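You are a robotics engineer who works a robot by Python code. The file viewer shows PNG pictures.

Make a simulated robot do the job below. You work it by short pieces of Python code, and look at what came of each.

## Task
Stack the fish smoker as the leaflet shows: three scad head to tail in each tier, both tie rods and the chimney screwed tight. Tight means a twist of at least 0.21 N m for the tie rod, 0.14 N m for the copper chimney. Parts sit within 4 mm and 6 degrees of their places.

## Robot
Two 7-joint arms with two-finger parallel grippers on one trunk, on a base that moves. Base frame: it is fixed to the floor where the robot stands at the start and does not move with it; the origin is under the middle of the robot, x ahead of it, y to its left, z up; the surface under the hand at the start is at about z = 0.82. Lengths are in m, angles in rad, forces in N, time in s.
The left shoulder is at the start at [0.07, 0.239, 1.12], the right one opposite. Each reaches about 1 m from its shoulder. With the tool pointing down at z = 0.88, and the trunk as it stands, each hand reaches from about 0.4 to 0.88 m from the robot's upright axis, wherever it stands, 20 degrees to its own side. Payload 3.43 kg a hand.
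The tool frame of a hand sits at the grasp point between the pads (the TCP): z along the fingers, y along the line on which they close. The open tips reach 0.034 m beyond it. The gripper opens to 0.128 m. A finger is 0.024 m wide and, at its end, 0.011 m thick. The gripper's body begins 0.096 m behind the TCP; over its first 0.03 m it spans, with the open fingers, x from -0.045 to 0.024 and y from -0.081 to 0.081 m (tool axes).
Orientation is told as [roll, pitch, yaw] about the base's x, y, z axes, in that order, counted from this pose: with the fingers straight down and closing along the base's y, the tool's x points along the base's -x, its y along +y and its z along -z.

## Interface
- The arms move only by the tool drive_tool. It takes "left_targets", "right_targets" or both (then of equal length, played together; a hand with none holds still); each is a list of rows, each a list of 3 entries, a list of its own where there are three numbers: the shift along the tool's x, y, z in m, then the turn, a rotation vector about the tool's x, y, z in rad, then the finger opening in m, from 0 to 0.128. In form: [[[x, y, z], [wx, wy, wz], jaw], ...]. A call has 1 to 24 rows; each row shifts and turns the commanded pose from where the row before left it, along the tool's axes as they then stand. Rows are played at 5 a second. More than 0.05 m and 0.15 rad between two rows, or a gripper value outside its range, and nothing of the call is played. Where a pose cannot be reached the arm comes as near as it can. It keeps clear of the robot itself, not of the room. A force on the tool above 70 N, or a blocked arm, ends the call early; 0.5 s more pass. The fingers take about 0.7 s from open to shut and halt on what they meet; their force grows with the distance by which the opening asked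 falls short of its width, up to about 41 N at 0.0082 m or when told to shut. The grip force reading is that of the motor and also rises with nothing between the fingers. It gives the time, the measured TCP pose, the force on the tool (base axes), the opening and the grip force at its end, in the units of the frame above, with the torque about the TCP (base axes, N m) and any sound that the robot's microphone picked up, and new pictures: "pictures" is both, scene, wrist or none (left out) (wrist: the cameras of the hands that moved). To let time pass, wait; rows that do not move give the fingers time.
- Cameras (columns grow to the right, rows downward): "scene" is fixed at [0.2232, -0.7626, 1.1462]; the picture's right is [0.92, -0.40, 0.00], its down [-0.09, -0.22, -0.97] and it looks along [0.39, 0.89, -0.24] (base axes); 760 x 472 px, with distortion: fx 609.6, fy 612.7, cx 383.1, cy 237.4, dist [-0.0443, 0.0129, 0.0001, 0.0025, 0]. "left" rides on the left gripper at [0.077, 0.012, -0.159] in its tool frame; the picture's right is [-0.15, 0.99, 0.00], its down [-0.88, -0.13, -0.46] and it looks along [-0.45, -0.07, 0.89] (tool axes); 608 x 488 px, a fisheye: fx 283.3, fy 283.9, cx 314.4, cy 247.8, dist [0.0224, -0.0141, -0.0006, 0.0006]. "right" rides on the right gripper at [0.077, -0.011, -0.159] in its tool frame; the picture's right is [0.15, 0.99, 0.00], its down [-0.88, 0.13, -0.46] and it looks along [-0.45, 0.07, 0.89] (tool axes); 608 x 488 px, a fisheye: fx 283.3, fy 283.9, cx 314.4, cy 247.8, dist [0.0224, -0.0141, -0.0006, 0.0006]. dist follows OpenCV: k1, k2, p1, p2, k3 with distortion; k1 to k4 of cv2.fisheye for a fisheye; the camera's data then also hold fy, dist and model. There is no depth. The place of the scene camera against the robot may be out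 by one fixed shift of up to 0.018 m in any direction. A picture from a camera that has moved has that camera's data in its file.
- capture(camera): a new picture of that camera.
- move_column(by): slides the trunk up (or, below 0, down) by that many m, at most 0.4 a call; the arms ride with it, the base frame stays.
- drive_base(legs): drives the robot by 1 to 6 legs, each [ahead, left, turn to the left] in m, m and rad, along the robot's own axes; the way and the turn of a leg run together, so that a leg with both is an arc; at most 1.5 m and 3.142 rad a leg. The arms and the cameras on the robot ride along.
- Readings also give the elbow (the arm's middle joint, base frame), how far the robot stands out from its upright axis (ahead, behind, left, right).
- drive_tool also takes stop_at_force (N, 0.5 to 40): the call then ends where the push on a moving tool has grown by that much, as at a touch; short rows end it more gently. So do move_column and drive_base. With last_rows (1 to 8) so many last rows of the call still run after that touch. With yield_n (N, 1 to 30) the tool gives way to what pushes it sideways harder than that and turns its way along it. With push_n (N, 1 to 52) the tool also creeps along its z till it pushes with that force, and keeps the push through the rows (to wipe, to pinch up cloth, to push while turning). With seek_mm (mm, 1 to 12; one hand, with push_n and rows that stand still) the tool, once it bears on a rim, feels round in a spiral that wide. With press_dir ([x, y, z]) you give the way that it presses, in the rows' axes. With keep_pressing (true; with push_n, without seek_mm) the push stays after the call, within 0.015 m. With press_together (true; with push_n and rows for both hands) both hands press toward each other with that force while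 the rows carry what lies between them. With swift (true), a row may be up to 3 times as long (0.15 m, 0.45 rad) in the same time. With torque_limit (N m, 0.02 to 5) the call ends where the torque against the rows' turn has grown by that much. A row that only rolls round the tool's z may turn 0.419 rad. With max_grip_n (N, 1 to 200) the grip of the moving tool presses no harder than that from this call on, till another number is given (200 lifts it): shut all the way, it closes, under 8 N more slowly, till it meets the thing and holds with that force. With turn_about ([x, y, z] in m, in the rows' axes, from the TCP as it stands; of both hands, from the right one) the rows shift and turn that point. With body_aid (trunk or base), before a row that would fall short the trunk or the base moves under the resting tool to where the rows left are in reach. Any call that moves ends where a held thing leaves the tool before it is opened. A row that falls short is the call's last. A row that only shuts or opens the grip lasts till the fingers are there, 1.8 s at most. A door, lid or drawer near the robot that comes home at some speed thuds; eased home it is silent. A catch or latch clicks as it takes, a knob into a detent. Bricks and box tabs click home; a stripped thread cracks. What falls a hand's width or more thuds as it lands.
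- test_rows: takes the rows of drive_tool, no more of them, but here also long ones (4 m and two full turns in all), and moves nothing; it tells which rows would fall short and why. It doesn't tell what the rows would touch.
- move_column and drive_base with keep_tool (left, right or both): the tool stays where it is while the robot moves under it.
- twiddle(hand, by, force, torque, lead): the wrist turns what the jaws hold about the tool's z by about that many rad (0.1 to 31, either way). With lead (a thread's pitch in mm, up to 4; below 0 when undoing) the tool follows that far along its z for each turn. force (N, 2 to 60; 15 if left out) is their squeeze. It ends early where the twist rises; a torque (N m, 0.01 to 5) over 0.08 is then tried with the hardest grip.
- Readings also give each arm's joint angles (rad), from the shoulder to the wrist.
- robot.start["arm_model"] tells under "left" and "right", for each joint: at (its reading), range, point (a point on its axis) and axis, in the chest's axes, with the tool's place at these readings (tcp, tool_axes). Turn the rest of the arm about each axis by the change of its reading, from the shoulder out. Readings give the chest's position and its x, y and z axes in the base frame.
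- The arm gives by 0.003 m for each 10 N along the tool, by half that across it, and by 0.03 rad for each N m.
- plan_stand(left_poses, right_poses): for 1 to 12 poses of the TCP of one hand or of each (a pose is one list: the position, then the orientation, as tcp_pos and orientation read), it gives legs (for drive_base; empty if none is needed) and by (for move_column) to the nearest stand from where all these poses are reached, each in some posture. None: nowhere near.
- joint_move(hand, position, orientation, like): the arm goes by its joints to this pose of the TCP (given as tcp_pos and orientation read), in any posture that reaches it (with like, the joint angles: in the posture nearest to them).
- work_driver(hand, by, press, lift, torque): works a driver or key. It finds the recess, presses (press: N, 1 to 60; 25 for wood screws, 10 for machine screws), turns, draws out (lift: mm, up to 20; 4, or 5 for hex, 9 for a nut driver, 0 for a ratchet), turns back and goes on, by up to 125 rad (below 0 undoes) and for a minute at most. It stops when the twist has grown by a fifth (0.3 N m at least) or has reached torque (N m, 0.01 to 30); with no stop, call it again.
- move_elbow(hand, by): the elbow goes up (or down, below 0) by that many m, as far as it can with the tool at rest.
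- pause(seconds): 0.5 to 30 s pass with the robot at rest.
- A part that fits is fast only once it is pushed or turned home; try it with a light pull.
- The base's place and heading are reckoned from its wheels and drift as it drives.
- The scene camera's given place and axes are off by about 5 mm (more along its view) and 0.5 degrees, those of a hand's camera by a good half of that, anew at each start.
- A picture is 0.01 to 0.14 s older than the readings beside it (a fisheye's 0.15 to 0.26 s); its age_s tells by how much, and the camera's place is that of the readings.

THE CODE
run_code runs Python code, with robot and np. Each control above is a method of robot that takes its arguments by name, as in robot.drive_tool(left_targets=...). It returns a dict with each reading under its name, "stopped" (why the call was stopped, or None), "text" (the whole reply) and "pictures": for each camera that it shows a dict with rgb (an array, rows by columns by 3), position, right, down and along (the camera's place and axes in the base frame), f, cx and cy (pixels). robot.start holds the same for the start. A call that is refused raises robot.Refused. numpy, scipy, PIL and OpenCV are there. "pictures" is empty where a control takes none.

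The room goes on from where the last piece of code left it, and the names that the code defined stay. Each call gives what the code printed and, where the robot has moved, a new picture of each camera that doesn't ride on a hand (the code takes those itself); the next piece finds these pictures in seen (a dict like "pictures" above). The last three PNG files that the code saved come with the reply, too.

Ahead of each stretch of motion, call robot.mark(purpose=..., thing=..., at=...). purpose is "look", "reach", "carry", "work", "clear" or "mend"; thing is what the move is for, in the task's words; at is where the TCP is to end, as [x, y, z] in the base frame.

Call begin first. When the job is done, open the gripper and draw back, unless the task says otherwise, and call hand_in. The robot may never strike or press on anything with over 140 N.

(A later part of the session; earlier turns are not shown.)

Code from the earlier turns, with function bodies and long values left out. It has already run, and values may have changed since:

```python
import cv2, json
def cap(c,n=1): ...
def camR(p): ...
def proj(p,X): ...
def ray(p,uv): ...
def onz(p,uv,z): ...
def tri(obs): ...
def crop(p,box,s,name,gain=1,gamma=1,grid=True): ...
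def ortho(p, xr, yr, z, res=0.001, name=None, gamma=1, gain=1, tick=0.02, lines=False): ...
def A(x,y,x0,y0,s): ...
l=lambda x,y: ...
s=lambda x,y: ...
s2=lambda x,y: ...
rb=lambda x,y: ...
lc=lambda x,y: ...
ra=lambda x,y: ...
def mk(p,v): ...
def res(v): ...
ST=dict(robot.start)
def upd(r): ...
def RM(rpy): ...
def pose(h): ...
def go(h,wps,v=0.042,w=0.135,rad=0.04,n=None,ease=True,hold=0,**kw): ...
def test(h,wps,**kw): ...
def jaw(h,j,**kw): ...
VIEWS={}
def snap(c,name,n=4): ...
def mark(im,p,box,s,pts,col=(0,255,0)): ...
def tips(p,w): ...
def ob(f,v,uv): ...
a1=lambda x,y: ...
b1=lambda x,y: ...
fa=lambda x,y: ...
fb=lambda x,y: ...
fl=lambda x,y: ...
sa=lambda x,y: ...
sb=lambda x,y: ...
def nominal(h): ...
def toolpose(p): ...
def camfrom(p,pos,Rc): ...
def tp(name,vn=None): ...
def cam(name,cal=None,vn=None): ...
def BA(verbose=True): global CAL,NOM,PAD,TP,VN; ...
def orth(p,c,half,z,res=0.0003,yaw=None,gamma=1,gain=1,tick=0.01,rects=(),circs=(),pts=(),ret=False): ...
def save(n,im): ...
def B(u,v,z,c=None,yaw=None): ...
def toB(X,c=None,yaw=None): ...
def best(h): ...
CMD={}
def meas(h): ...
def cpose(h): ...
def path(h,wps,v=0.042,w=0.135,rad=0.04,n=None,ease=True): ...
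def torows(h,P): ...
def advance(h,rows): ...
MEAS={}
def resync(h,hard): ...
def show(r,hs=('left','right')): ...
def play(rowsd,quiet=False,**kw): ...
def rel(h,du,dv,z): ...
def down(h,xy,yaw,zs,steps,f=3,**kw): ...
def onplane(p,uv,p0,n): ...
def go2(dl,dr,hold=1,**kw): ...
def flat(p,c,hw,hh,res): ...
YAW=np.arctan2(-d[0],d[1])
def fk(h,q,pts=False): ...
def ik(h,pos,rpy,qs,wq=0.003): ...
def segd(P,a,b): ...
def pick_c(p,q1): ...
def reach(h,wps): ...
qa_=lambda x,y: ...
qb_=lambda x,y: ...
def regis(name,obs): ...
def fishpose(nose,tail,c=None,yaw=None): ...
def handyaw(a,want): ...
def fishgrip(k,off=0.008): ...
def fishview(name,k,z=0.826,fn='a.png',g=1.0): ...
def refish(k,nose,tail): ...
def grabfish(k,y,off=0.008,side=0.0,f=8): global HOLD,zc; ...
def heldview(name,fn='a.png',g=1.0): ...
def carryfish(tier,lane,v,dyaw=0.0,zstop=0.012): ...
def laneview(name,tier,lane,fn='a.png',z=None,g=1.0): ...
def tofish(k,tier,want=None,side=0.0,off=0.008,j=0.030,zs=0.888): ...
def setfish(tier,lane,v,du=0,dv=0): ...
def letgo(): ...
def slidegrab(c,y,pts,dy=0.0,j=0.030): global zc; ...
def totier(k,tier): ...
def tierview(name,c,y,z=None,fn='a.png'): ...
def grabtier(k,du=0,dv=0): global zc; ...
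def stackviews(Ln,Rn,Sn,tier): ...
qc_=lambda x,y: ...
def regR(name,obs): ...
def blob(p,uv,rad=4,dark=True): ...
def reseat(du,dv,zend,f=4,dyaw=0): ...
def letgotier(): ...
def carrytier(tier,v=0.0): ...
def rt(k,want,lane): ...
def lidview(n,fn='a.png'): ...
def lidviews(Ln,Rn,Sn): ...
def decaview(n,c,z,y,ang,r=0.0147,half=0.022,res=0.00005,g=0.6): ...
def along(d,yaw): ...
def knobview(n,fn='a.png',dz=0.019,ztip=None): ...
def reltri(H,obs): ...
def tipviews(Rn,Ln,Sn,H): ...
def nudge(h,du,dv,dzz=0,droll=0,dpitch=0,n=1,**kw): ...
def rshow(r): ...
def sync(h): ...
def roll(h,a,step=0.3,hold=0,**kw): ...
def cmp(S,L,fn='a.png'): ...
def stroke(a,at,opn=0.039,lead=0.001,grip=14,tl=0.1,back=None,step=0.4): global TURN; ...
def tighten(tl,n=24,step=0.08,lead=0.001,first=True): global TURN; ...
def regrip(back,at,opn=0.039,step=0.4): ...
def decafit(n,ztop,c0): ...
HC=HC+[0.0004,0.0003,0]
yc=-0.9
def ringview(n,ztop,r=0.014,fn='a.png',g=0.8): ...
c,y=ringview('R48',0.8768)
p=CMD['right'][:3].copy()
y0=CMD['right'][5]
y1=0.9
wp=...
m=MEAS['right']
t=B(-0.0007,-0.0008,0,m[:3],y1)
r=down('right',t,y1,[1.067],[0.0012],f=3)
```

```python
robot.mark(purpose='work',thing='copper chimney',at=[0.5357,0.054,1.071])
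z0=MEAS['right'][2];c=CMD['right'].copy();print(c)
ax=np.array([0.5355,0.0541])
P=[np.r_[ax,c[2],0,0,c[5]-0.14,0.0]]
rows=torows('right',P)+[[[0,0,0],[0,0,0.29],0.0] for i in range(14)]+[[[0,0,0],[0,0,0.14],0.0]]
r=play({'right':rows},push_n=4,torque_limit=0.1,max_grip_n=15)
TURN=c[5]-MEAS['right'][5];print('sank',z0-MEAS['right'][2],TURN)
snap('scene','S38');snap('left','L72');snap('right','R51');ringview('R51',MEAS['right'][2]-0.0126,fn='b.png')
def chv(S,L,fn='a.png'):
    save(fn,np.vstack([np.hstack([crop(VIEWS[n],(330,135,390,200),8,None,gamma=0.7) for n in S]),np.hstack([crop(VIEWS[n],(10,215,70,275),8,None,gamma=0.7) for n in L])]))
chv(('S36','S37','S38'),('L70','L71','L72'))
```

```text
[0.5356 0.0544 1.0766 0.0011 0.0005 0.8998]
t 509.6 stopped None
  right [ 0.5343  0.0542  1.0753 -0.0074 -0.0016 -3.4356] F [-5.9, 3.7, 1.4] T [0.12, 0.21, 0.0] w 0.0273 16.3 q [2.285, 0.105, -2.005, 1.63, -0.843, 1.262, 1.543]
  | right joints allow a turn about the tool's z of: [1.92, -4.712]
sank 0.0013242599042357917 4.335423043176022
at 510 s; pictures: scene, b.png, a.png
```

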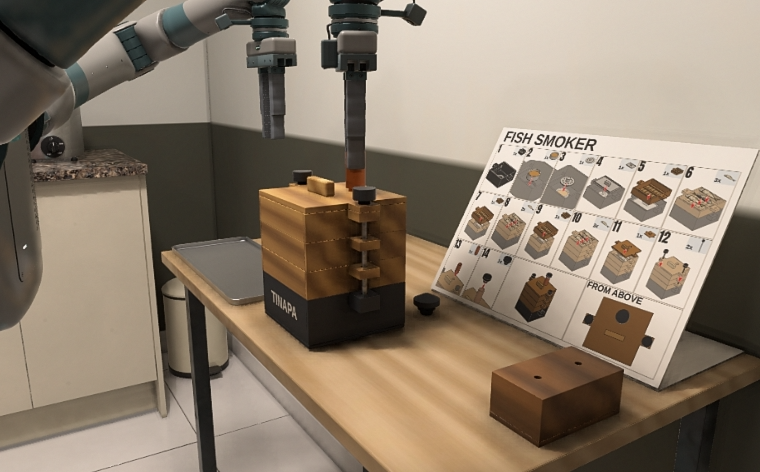

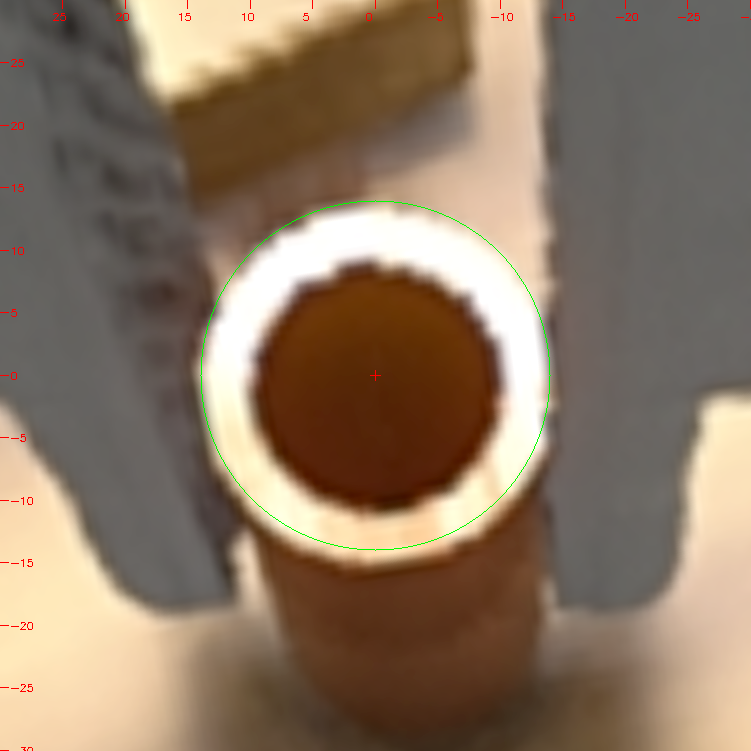

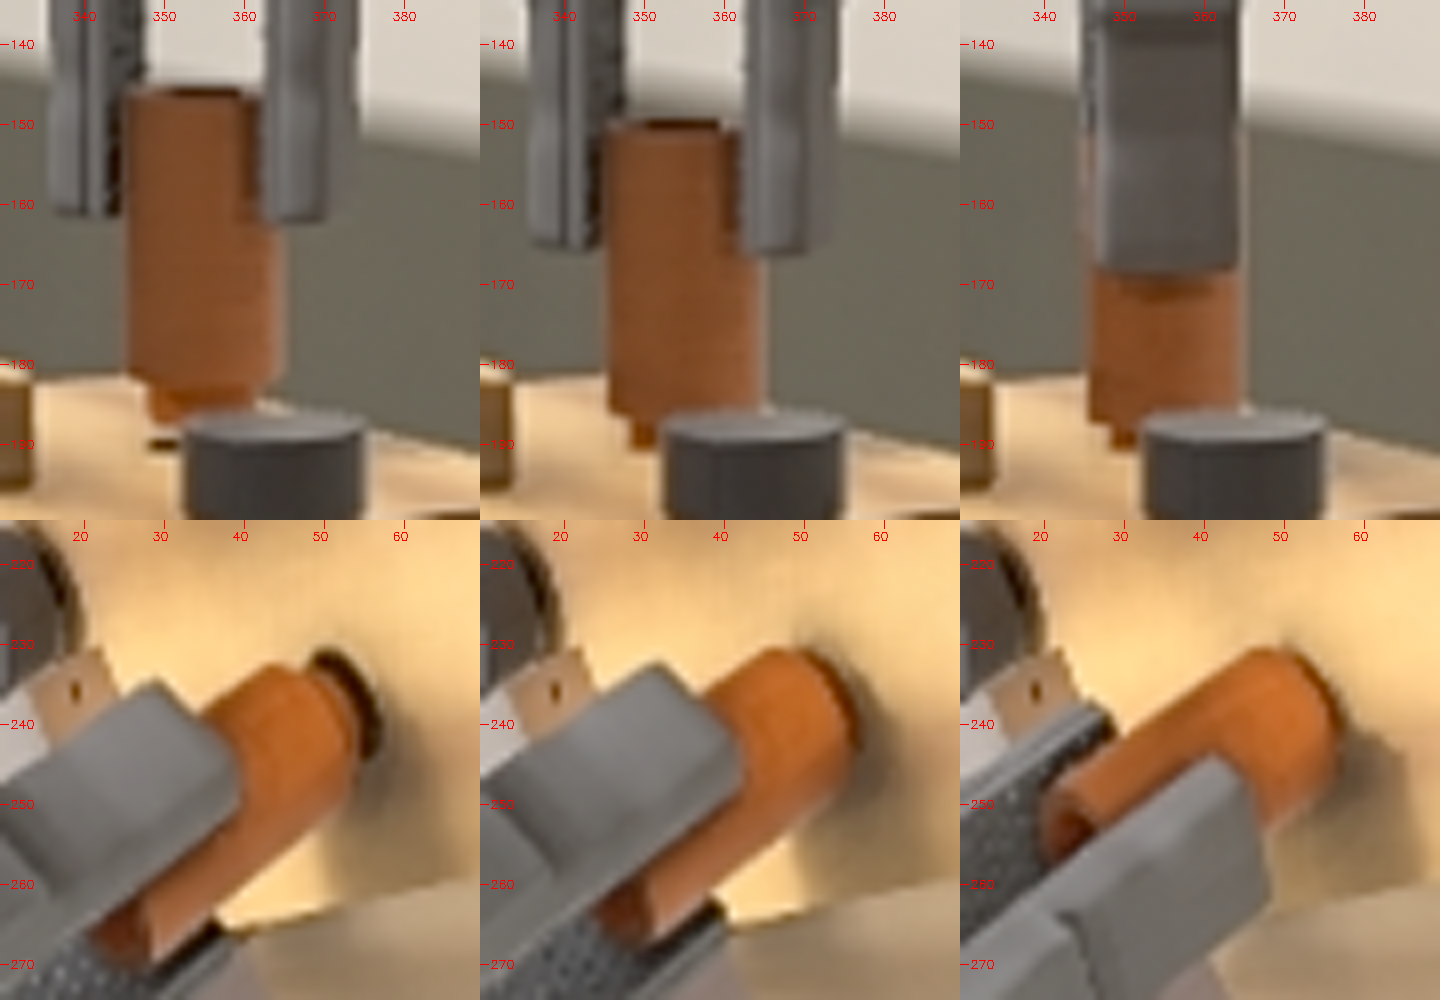

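```python
z=1.0755
for i in range(3):
    r=stroke(4.34,[0.5351,0.0538,z],opn=0.038,lead=0.002,grip=14,tl=0.09,step=0.4 if i<2 else 0.3);z-=0.0014
    if r['stopped']:break
snap('scene','S39');snap('left','L73');snap('right','R52');ringview('R52',MEAS['right'][2]-0.0126,fn='b.png')
chv(('S37','S38','S39'),('L71','L72','L73'))
```

```text
t 516.8 stopped None
  right [ 0.5351  0.0538  1.0737 -0.0022 -0.0035 -3.4398] F [-2.6, 2.4, 0.3] T [0.12, 0.11, 0.05] w 0.0275 11.7 q [2.265, 0.108, -1.984, 1.628, -0.864, 1.281, 1.56]
  | right joints allow a turn about the tool's z of: [1.92, -4.712]
turned 8.675721274760367
t 524.3 stopped None
  right [ 0.534   0.054   1.0725 -0.0019 -0.0044 -3.4422] F [-3.5, 2.6, 0.0] T [0.15, 0.14, 0.01] w 0.0278 11.3 q [2.265, 0.11, -1.984, 1.63, -0.866, 1.279, 1.566]
  | right joints allow a turn about the tool's z of: [1.92, -4.712]
turned 13.01890273392657
t 533.7 stopped None
  right [ 0.5345  0.0538  1.0716  0.0039 -0.0009 -3.4477] F [-5.1, -2.2, 0.9] T [-0.05, 0.17, 0.01] w 0.0271 11.9 q [2.253, 0.108, -1.969, 1.625, -0.881, 1.299, 1.581]
  | right joints allow a turn about the tool's z of: [1.92, -4.712]
turned 17.36664353924429
at 534 s; pictures: scene, b.png, a.png
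```

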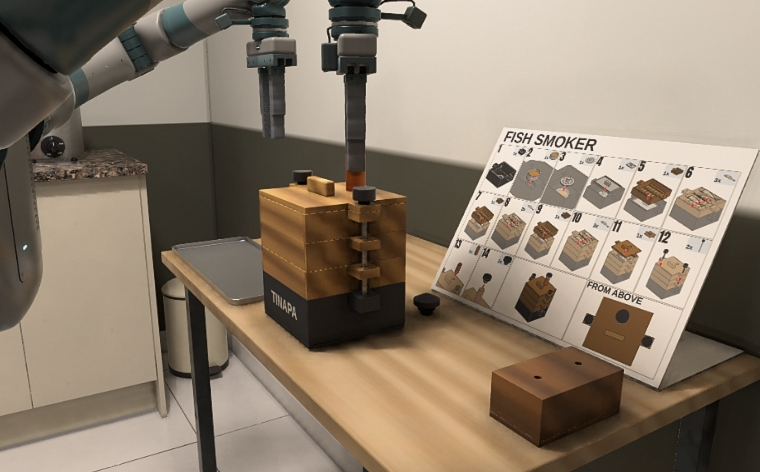

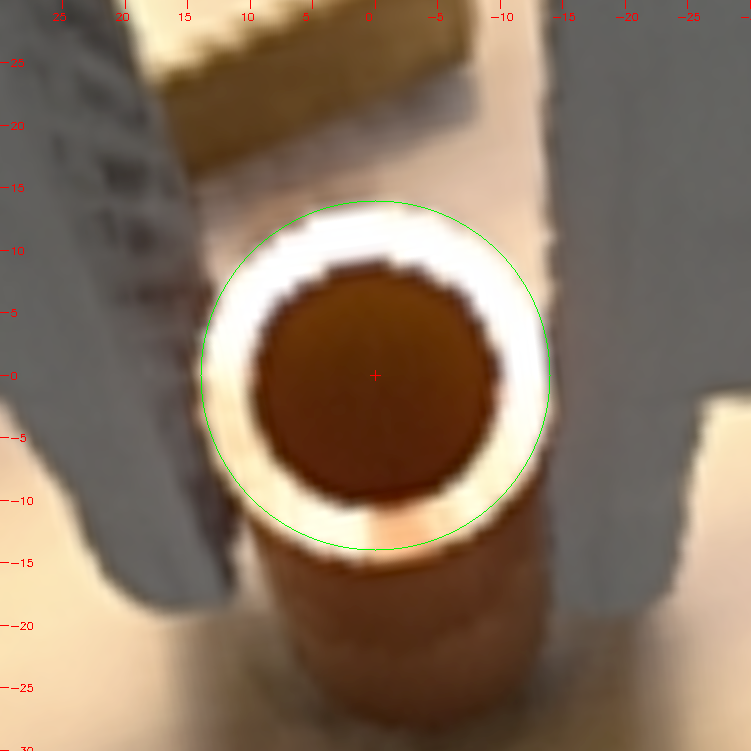

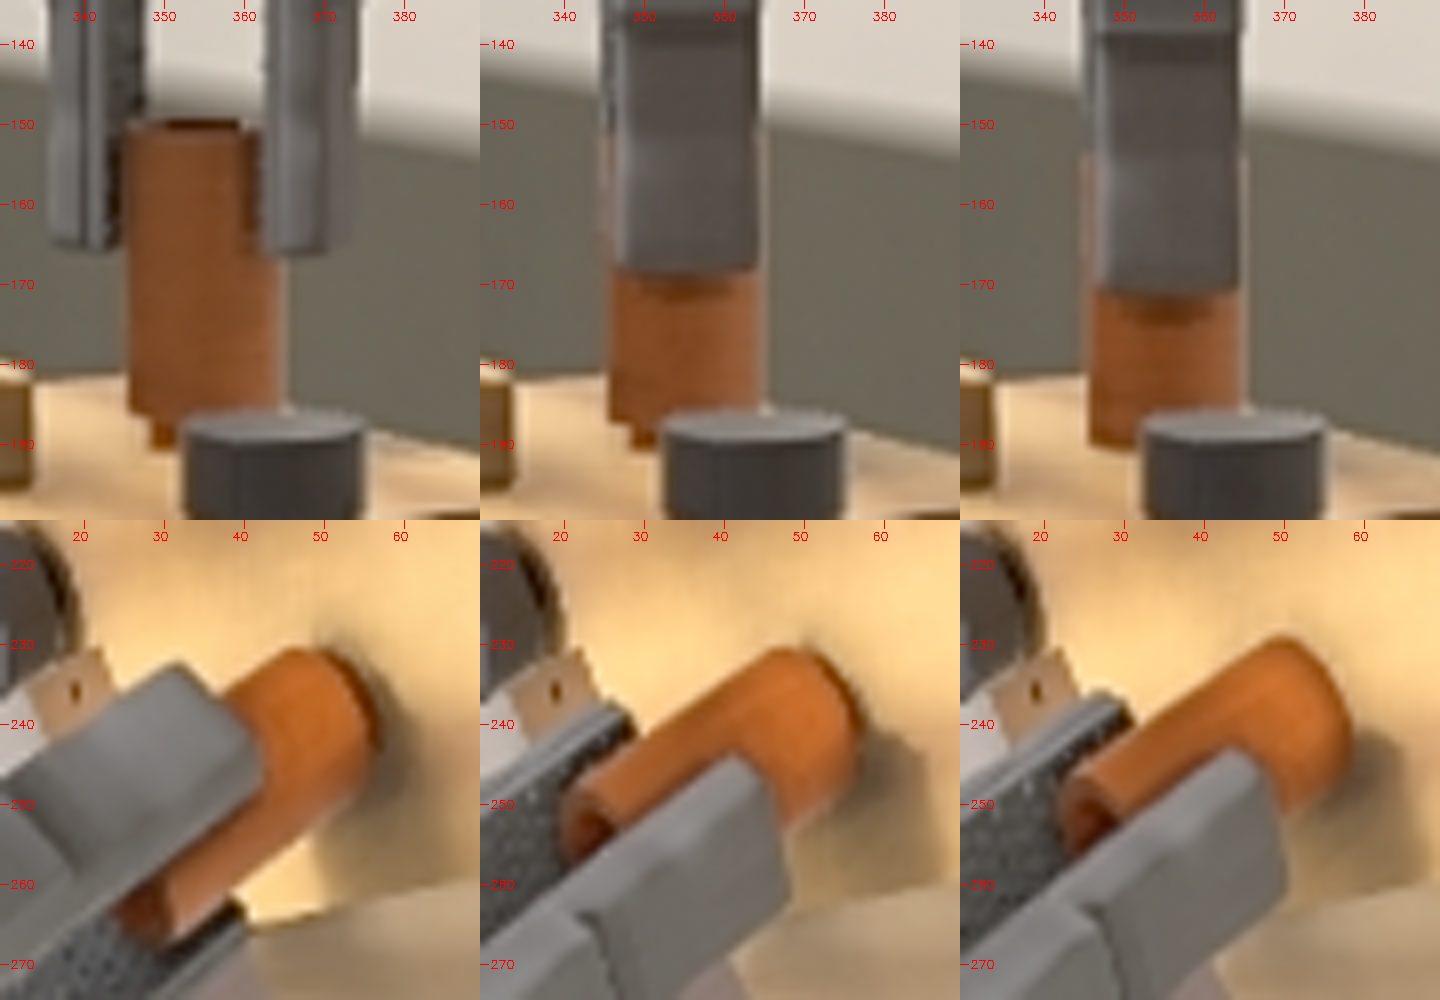

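```python
c=CMD['right'].copy();opn=0.038;back=2.0;n=5
rows=[[[0,0,0],[0,0,0],opn]]+torows('right',[np.r_[0.5349,0.0538,1.0715,0,0,c[5]+0.12,opn]])+[[[0,0,0],[0,0,-(back-0.12)/n],opn] for i in range(n)]
play({'right':rows},quiet=True);jaw('right',0.0,max_grip_n=28)
y0=MEAS['right'][5]
r=play({'right':[[[0,0,0.002*0.1/6.28],[0,0,0.1],0.0] for i in range(24)]},torque_limit=0.2);print('by',y0-MEAS['right'][5])
snap('scene','S40');snap('left','L74');chv(('S38','S39','S40'),('L72','L73','L74'))
```

```text
t 537.1 stopped None
  right [ 0.5348  0.053   1.0721  0.0023 -0.006  -1.4407] F [-0.37, -0.19, 0.18] T [0.04, 0.0, 0.01] w 0.0271 27.4 q [2.018, 0.166, -1.644, 1.63, -1.14, 1.553, -0.257]
  | right joints allow a turn about the tool's z of: [4.014, -2.793]
t 542.2 stopped stopped in row 20 (right hand): the torque grew by the amount asked; the commanded pose is now the measured one
  right [ 0.5366  0.0535  1.0713 -0.      0.0055 -3.2149] F [-0.1, 3.0, 0.1] T [0.04, 0.05, -0.24] w 0.026 23.6 q [2.211, 0.129, -1.911, 1.634, -0.941, 1.333, 1.389]
  | right joints allow a turn about the tool's z of: [2.269, -4.538]
  | stopped in row 20 (right hand): the torque grew by the amount asked; the commanded pose is now the measured one
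by 1.7741314484388115
at 542 s; pictures: scene, a.png
```

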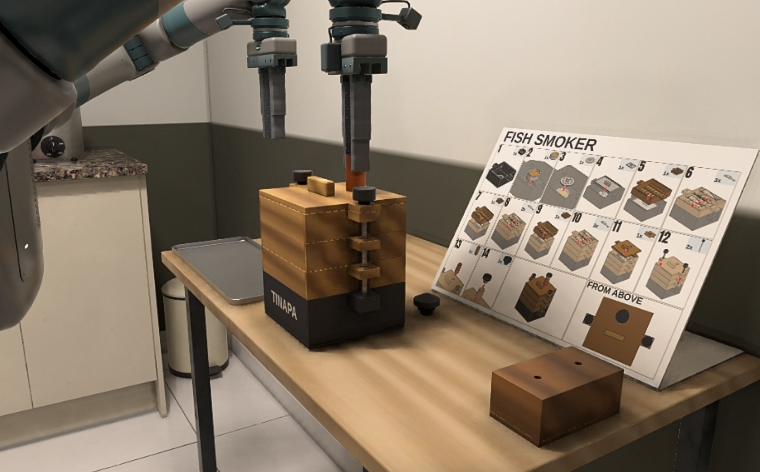

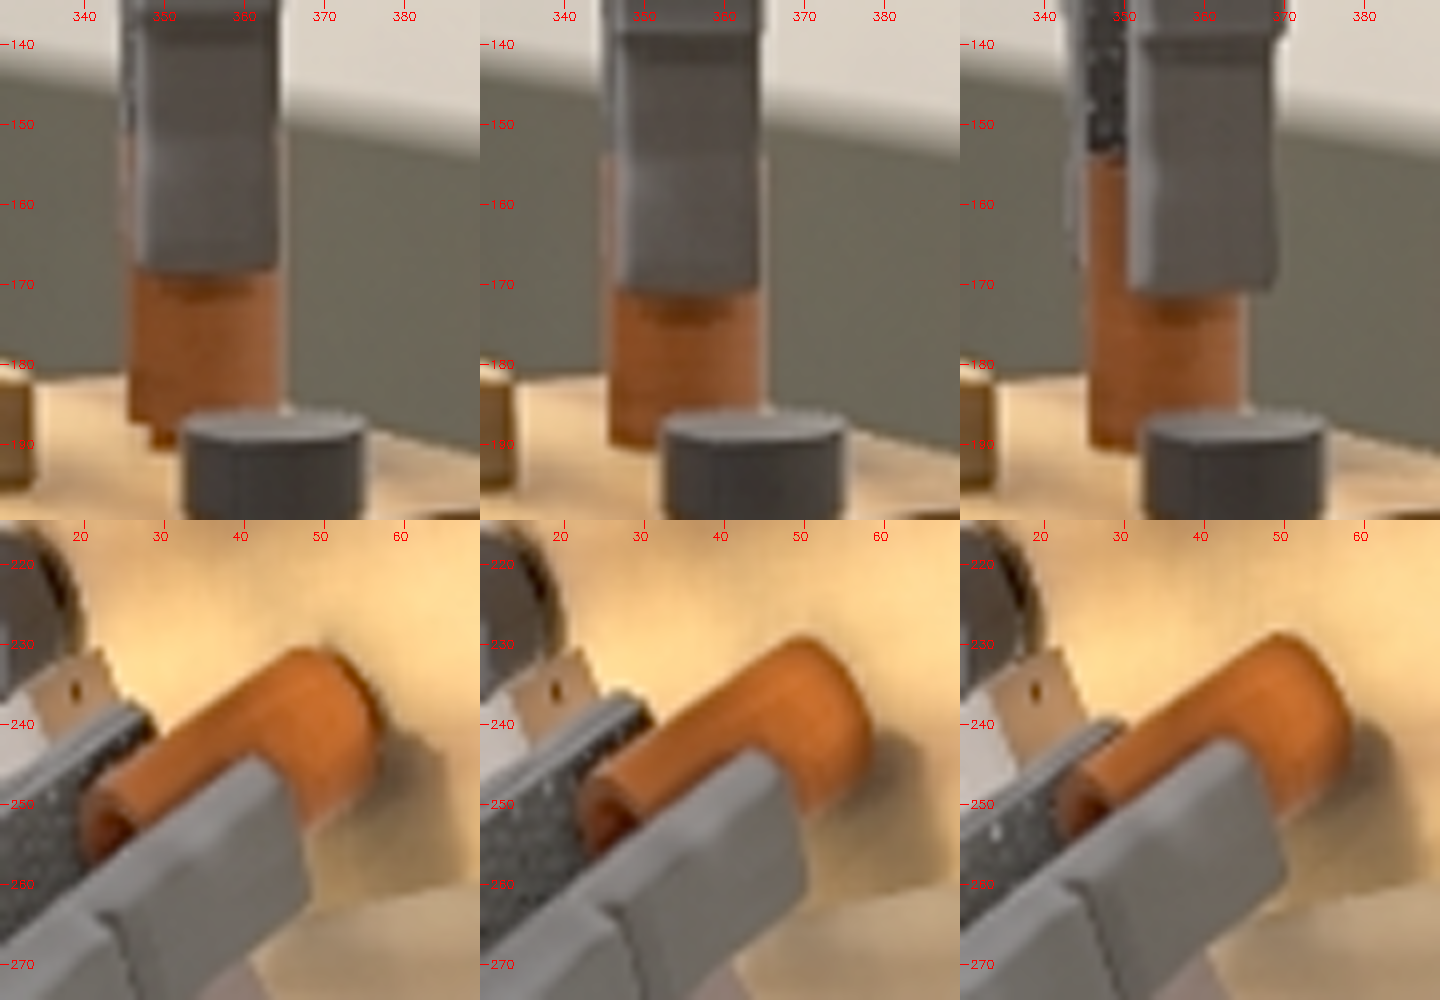

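```python
y0=MEAS['right'][5]
for i,a in enumerate([0.06,0.04,0.04,0.04,0.04,0.04]):
    r=roll('right',a,0.04,quiet=True);T=r['right_torque'][2];print(i,round(y0-MEAS['right'][5],3),T,r['right_width'],r['right_finger_force'],[l for l in r['text'].split('\n') if 'sound' in l or 'crack' in l])
    if T>0.29:break
```

```text
0 0.038 0.21 0.026 23.8 []
1 0.075 0.22 0.026 23.3 []
2 0.112 0.44 0.0263 23.3 []
at 544 s; pictures: scene
```

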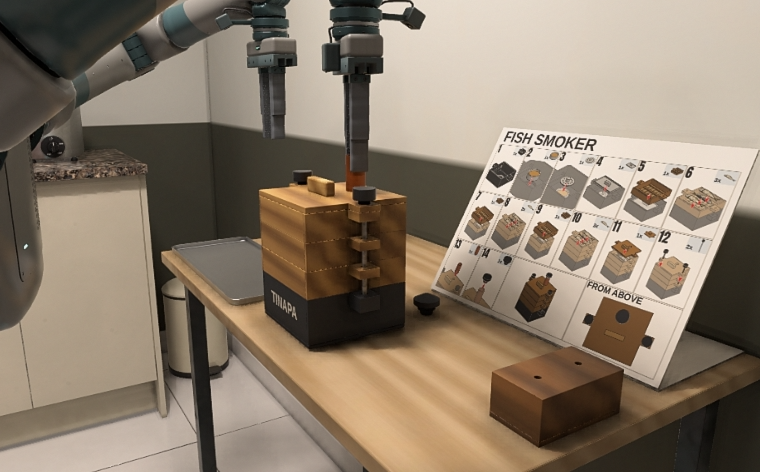

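```python
snap('scene','S41');snap('right','R53');snap('left','L75')
cc=np.array([0.6352,0.0213,0.841])
im=crop(VIEWS['S41'],(402,280,452,325),18,None,gamma=0.5)
for z,rr in((0.8196,0.009),(0.8345,0.017),(0.8425,0.017),(0.85,0.001)):
    for t in np.linspace(0,2*np.pi,30):
        x,y=proj(cam('S41'),np.array([cc[0]+rr*np.cos(t),cc[1]+rr*np.sin(t),z]));cv2.circle(im,(int((x-402+.5)*18),int((y-280+.5)*18)),2,(0,255,0),-1)
save('a.png',im);save('b.png',VIEWS['R53']['rgb'])
save('c.png',np.hstack([orth(cam('R53'),cc,0.03,0.8425,0.0001,gamma=0.5,tick=0.005,circs=[(0,0,0.017)]),crop(VIEWS['L75'],(95,222,145,272),12,None,gamma=0.5)[:600].repeat(1,0)[:601] if False else np.pad(crop(VIEWS['L75'],(95,222,145,272),12,None,gamma=0.5),((0,1),(0,0),(0,0)))]))
print(toB(cc))
```

```text
[ 0.1336 -0.047   0.841 ]
at 544 s; pictures: a.png, b.png, c.png
```

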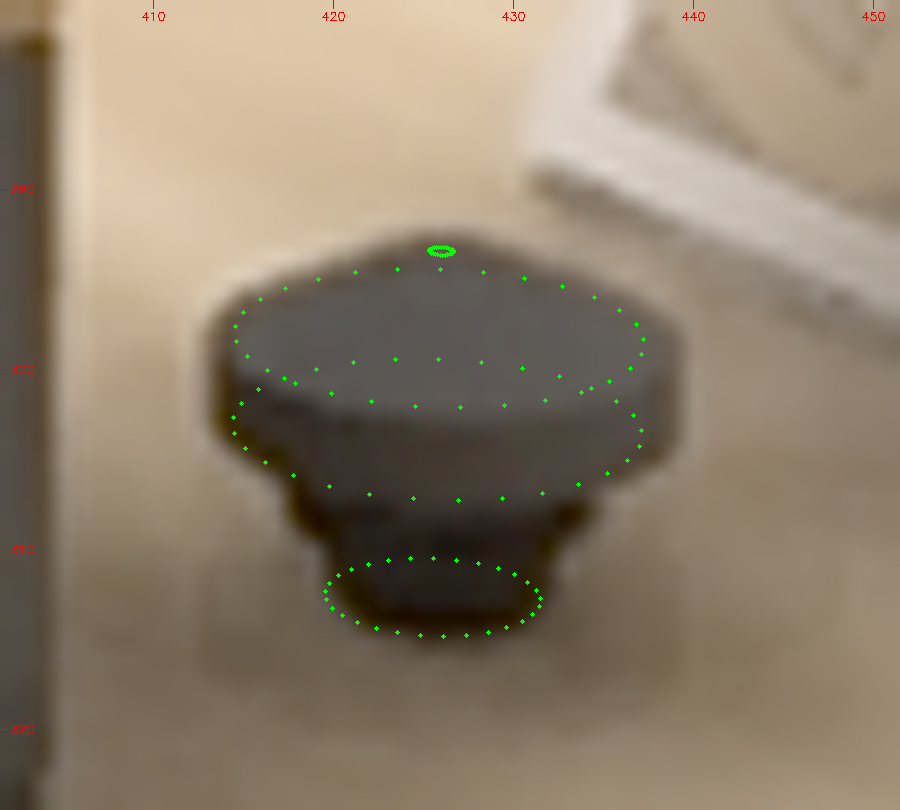

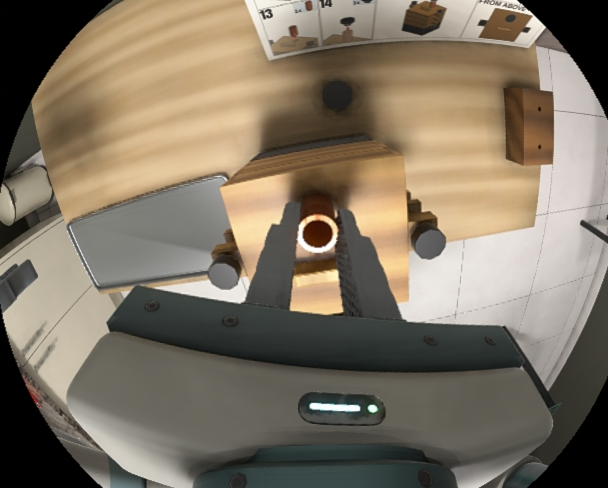

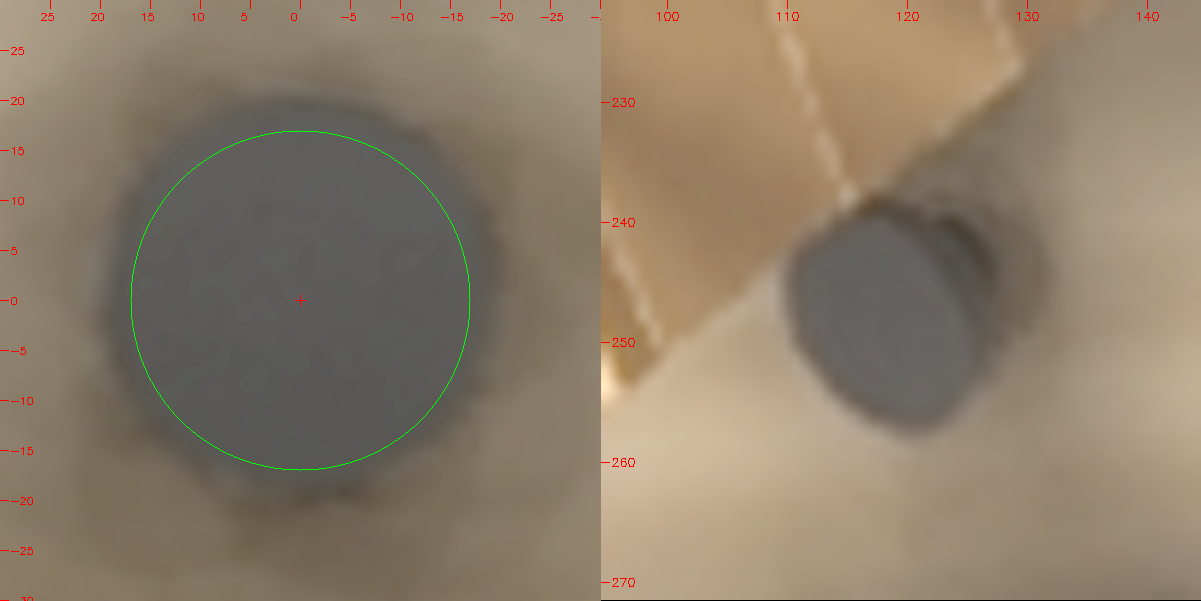

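```python
robot.mark(purpose='clear',thing='copper chimney',at=[0.536,0.053,1.11])
jaw('right',0.054,quiet=True);resync('right',True)
cc=B(0.0005,0,0.8425,cc);yc=YAW-np.pi;p=CMD['right'][:3].copy();y0=CMD['right'][5];print(CMD['right'])
robot.mark(purpose='reach',thing='chimney cap',at=[cc[0],cc[1],0.864])
q=B(0.008,0,1.105,cc)
wp=[([p[0],p[1],1.115],y0,None),(q,yc,None),([cc[0],cc[1],0.893],yc,None)]
reach('right',wp)
r=go('right',wp,v=0.036,rad=[0.016,0.035],hold=1)
snap('right','R54');snap('scene','S42');c,y=ringview('R54',0.8425,r=0.0195,g=0.5)
```

```text
[ 0.5374  0.0534  1.0709 -0.003   0.0034 -3.3412]
t 548.0 stopped None
  right [ 0.6334  0.0199  0.8941  0.0048 -0.0015 -2.9888] F [-0.3, -0.6, -0.4] T [-0.03, -0.01, -0.01] w 0.054 0.0 q [1.892, 0.127, -2.042, 1.464, -1.187, 1.204, 1.037]
  | right joints allow a turn about the tool's z of: [2.269, -4.014]
at 548 s; pictures: scene, a.png
```

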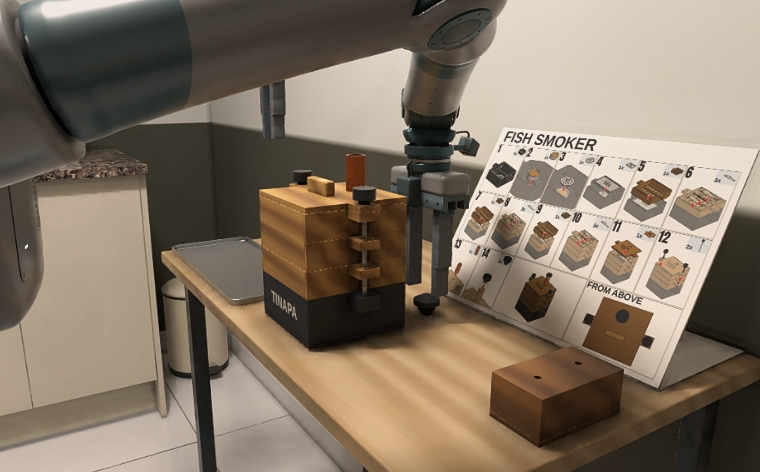

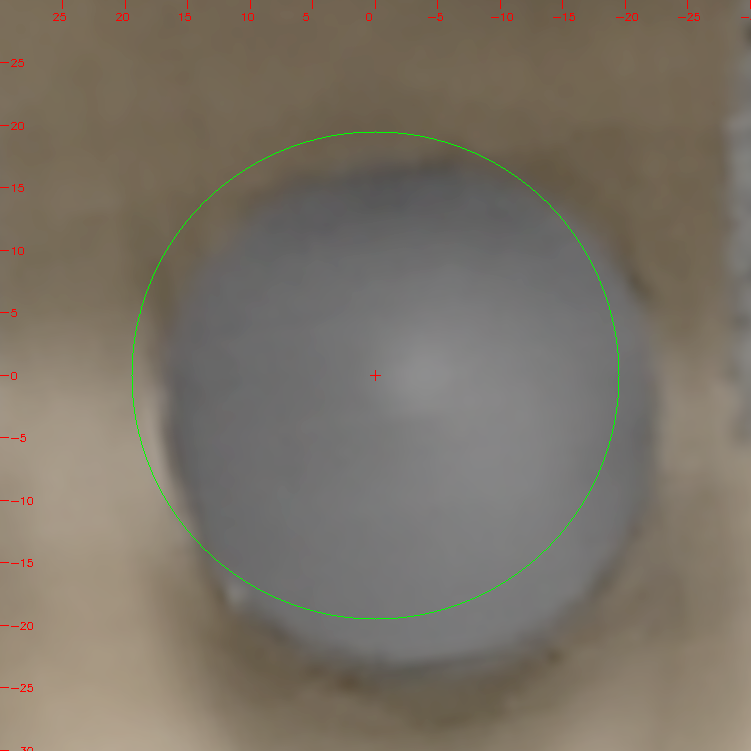

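```python
t=B(-0.0028,-0.0028,0.864,c,y);print(t,toB(t))
r=down('right',t,yc,[0.885,0.864],[0.003,0.007],f=2.5)
snap('right','R55');c,y=ringview('R55',0.8425,r=0.0197,g=0.5,fn='b.png')
if not r['stopped']: r=jaw('right',0.0,max_grip_n=15)
zg=MEAS['right'][2];snap('right','R56');c,y=ringview('R56',0.8425,r=0.0197,g=0.5)
```

```text
[0.6357 0.0228 0.864 ] [ 0.1343 -0.0456  0.864 ]
t 550.0 stopped None
  right [ 0.6367  0.0227  0.8638  0.0053 -0.0011 -2.9885] F [-0.2, -0.1, -0.5] T [0.0, -0.05, 0.01] w 0.054 0.1 q [1.848, 0.113, -2.061, 1.45, -1.218, 1.171, 1.044]
  | right joints allow a turn about the tool's z of: [2.269, -4.014]
t 552.0 stopped None
  right [ 0.635   0.0229  0.8638 -0.0004 -0.0022 -2.9904] F [0.05, -0.11, -0.09] T [-0.03, 0.01, 0.01] w 0.0389 12.1 q [1.847, 0.117, -2.059, 1.452, -1.218, 1.169, 1.044]
  | right joints allow a turn about the tool's z of: [2.269, -4.014]
at 552 s; pictures: scene, b.png, a.png
```

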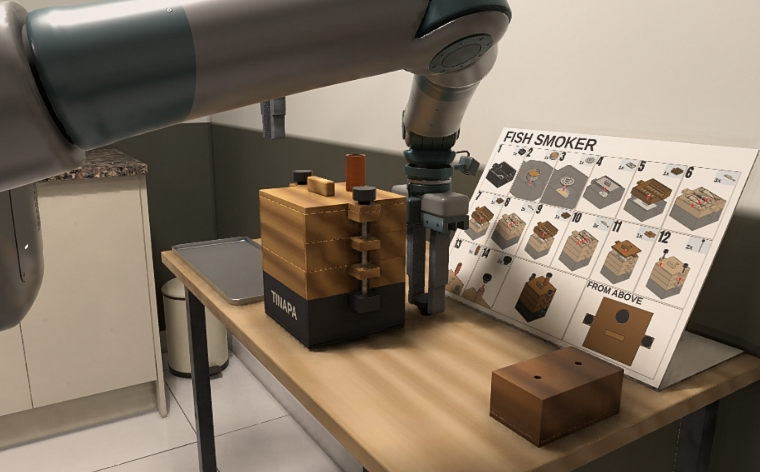

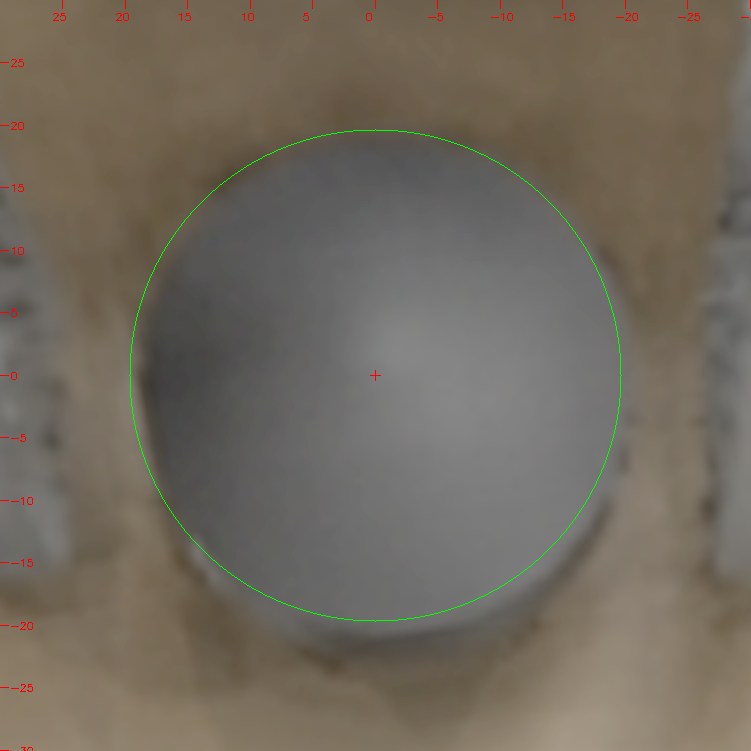

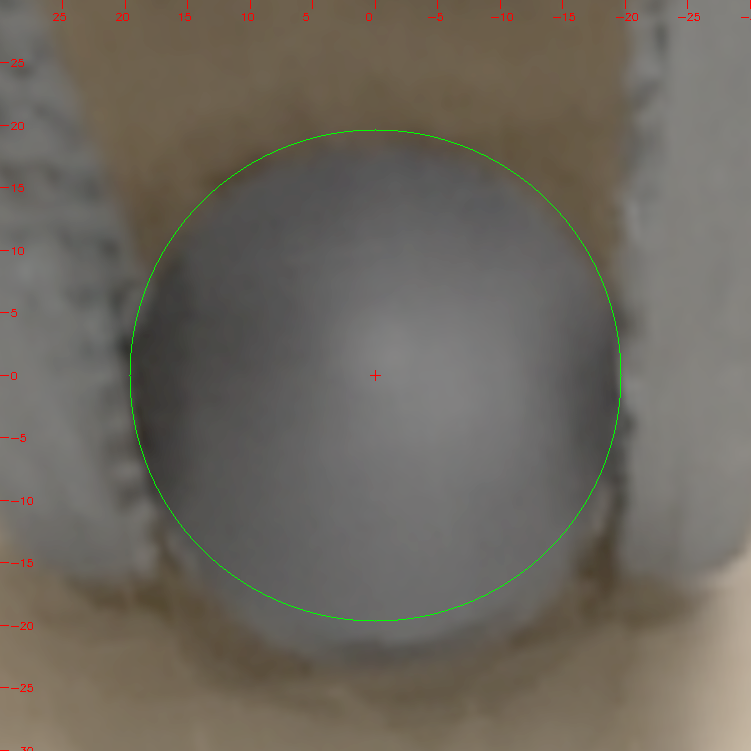

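```python
p=CMD['right'][:3].copy();CX=np.array([0.5352,0.0538,1.0585]);t=B(0.0014,0,1.108,CX,yc)
robot.mark(purpose='carry',thing='chimney cap',at=[t[0],t[1],1.094])
wp=[(B(0.006,0,1.135,p),yc,None),([t[0],t[1],1.135],yc,None),(t,yc,None)]
reach('right',wp)
r=go('right',wp,v=0.036,rad=[0.035,0.018],hold=2)
snap('right','R57');snap('scene','S43');snap('left','L76')
def capv(R_,S,L):
    save('a.png',np.hstack([crop(VIEWS[S],(330,120,380,175),12,None,gamma=0.55),crop(VIEWS[L],(0,230,50,285),12,None,gamma=0.55)]))
    pos,R=tp(R_);save('b.png',np.hstack([orth(cam(R_),CX,0.03,z,0.0001,yaw=yc,gamma=0.55,tick=0.005,circs=[(0,0,rr)]) for z,rr in((1.0585,0.014),(pos[2]-zg+0.8425,0.0197))]))
capv('R57','S43','L76')
```

```text
t 555.3 stopped None
  right [ 0.5335  0.0536  1.1073  0.0006 -0.0013 -2.9907] F [0.01, 0.02, -0.37] T [0.03, -0.03, -0.02] w 0.0389 11.9 q [2.222, 0.138, -1.843, 1.587, -0.923, 1.426, 1.157]
  | right joints allow a turn about the tool's z of: [2.443, -4.363]
at 555 s; pictures: scene, a.png, b.png
```

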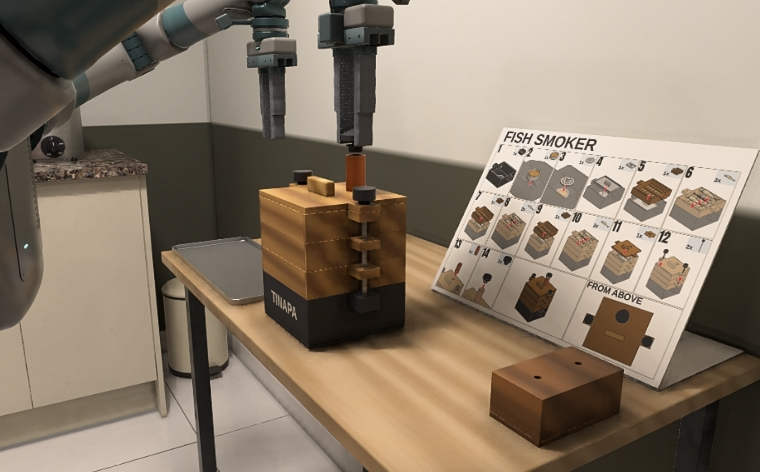

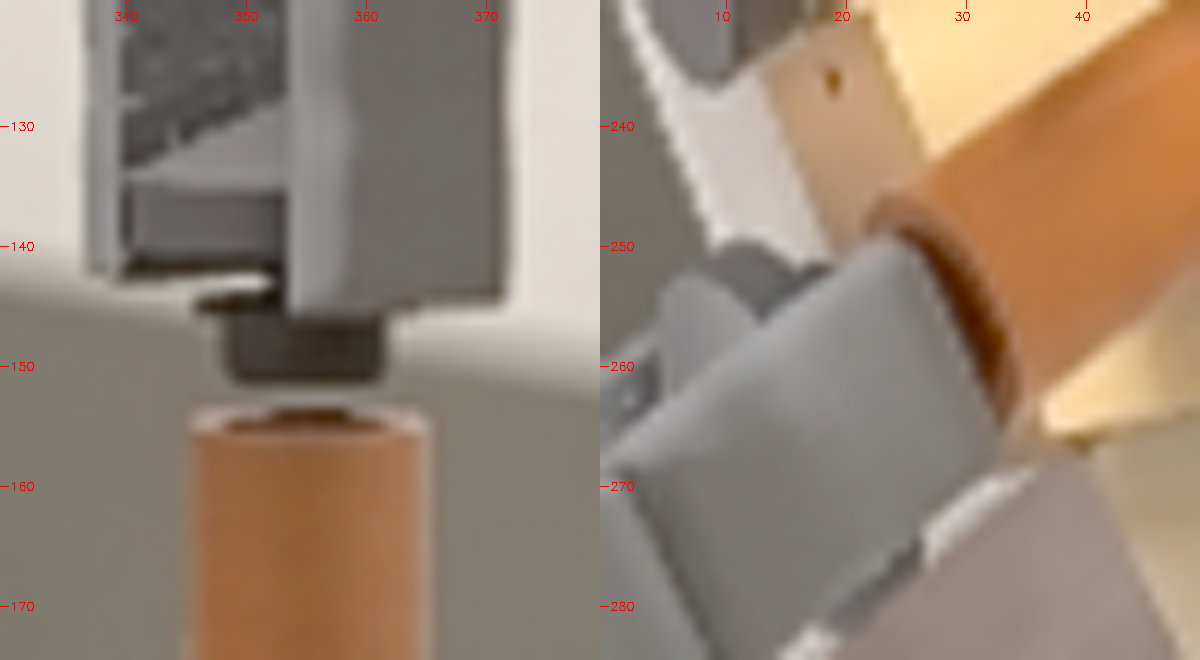

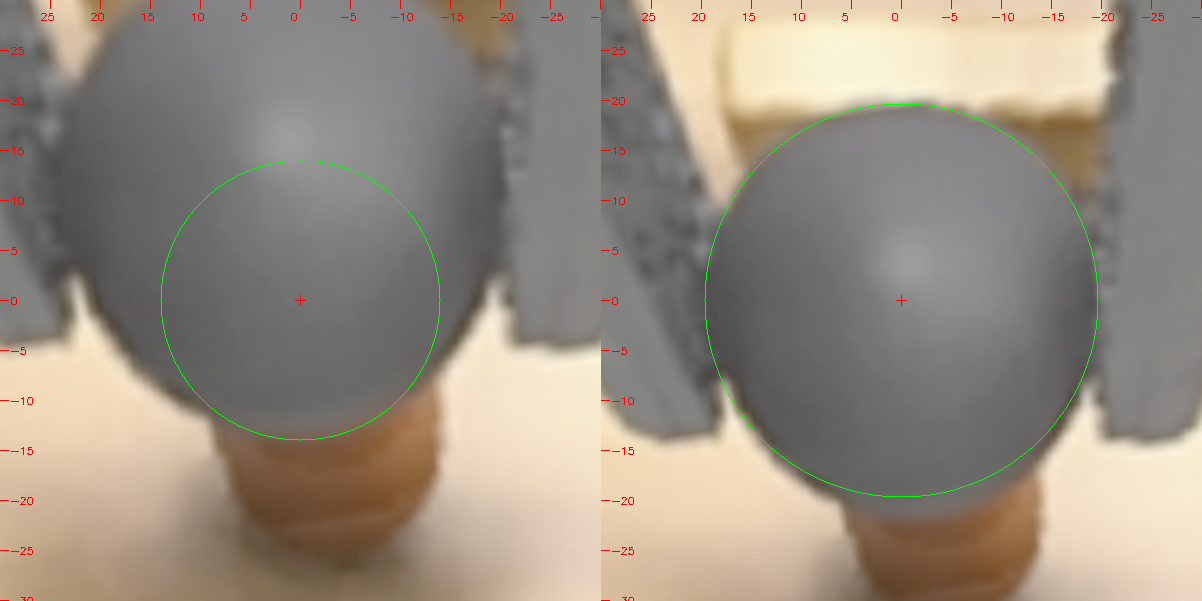

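```python
r=down('right',[0.5338,0.0536],yc,[1.090],[0.0015],f=3)
snap('right','R58');snap('scene','S44');snap('left','L77');capv('R58','S44','L77')
```

```text
t 558.0 stopped stopped in row 11 (right hand): the force on the tool changed by as much as was asked; the commanded pose now lies on the row's line, as far along as the tool got
  right [ 0.5339  0.0527  1.095  -0.0005 -0.0018 -2.9904] F [-0.1, -2.6, 0.8] T [-0.06, 0.04, 0.0] w 0.0389 12.2 q [2.208, 0.136, -1.85, 1.6, -0.939, 1.407, 1.169]
  | right joints allow a turn about the tool's z of: [2.443, -4.363]
  | heard: snap
  | stopped in row 11 (right hand): the force on the tool changed by as much as was asked; the commanded pose now lies on the row's line, as far along as the tool got
at 558 s; pictures: scene, a.png, b.png
```

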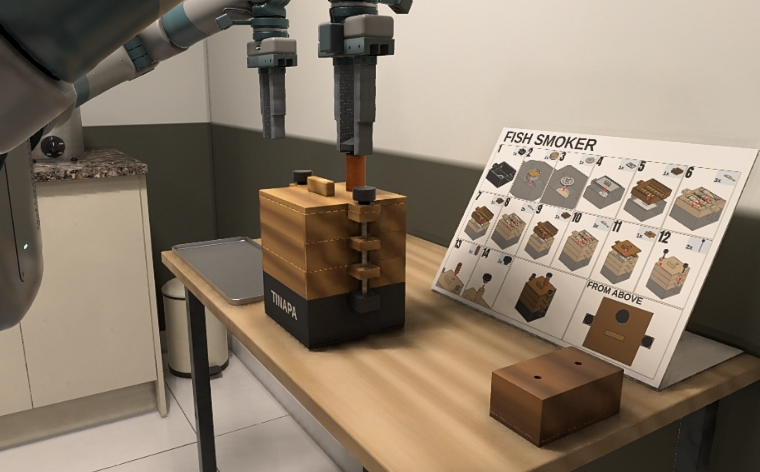

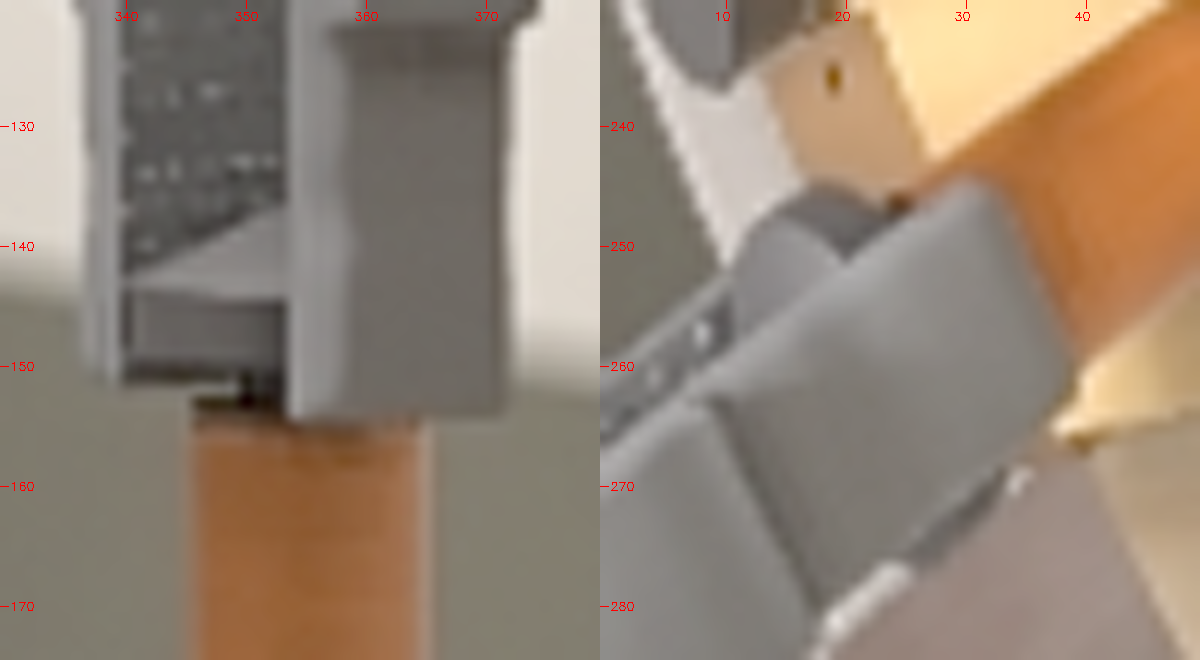

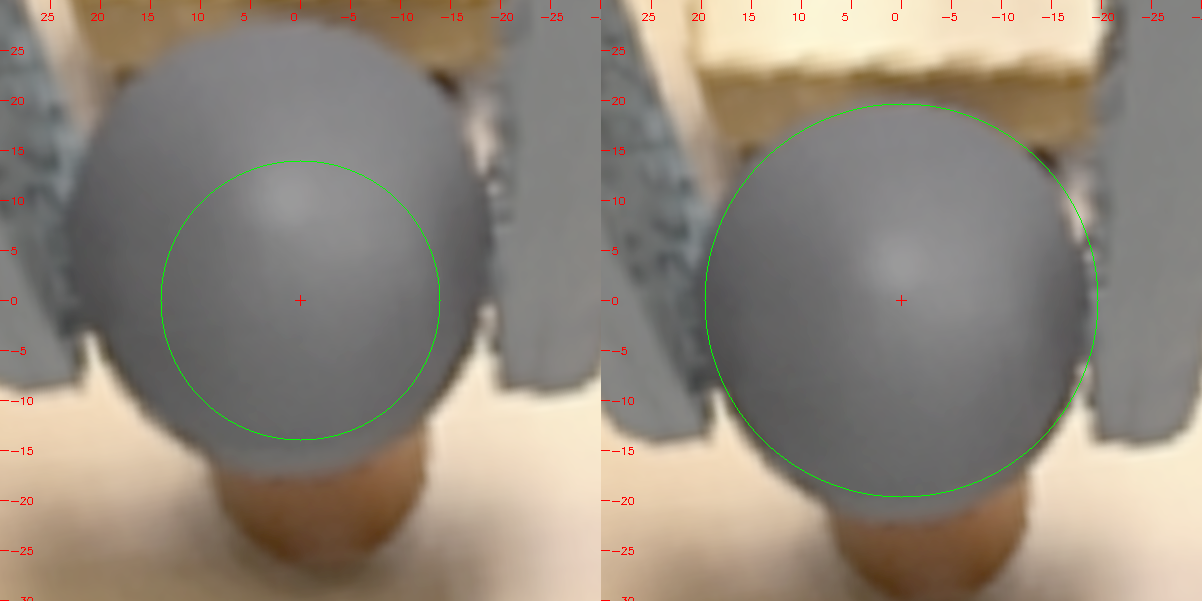

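```python
end=np.array([0.52,-0.2,1.15])
robot.mark(purpose='clear',thing='chimney cap',at=end.tolist())
jaw('right',0.056,quiet=True,max_grip_n=200)
p=CMD['right'][:3].copy()
wp=[([p[0],p[1],1.155],yc,None),(end,yc,None)]
reach('right',wp)
r=go('right',wp,rad=0.025,hold=1)
snap('right','R59');snap('scene','S45');snap('left','L78')
crop(VIEWS['S45'],(240,120,430,360),5,'a.png',gamma=0.7)
save('b.png',np.hstack([VIEWS['R59']['rgb'],VIEWS['L78']['rgb']]))
save('c.png',np.hstack([cv2.resize(VIEWS[n]['rgb'],None,fx=1,fy=1) for n in('S0','S45')]))
```

```text
t 561.1 stopped None
  right [ 0.5218 -0.1997  1.1501 -0.0006  0.0042 -2.9829] F [0.2, 0.5, -0.1] T [-0.02, -0.01, -0.02] w 0.0562 0.2 q [2.325, 0.684, -1.876, 1.843, -0.979, 1.607, 0.923]
  | right joints allow a turn about the tool's z of: [2.443, -4.014]
at 561 s; pictures: scene, a.png, b.png, c.png
```

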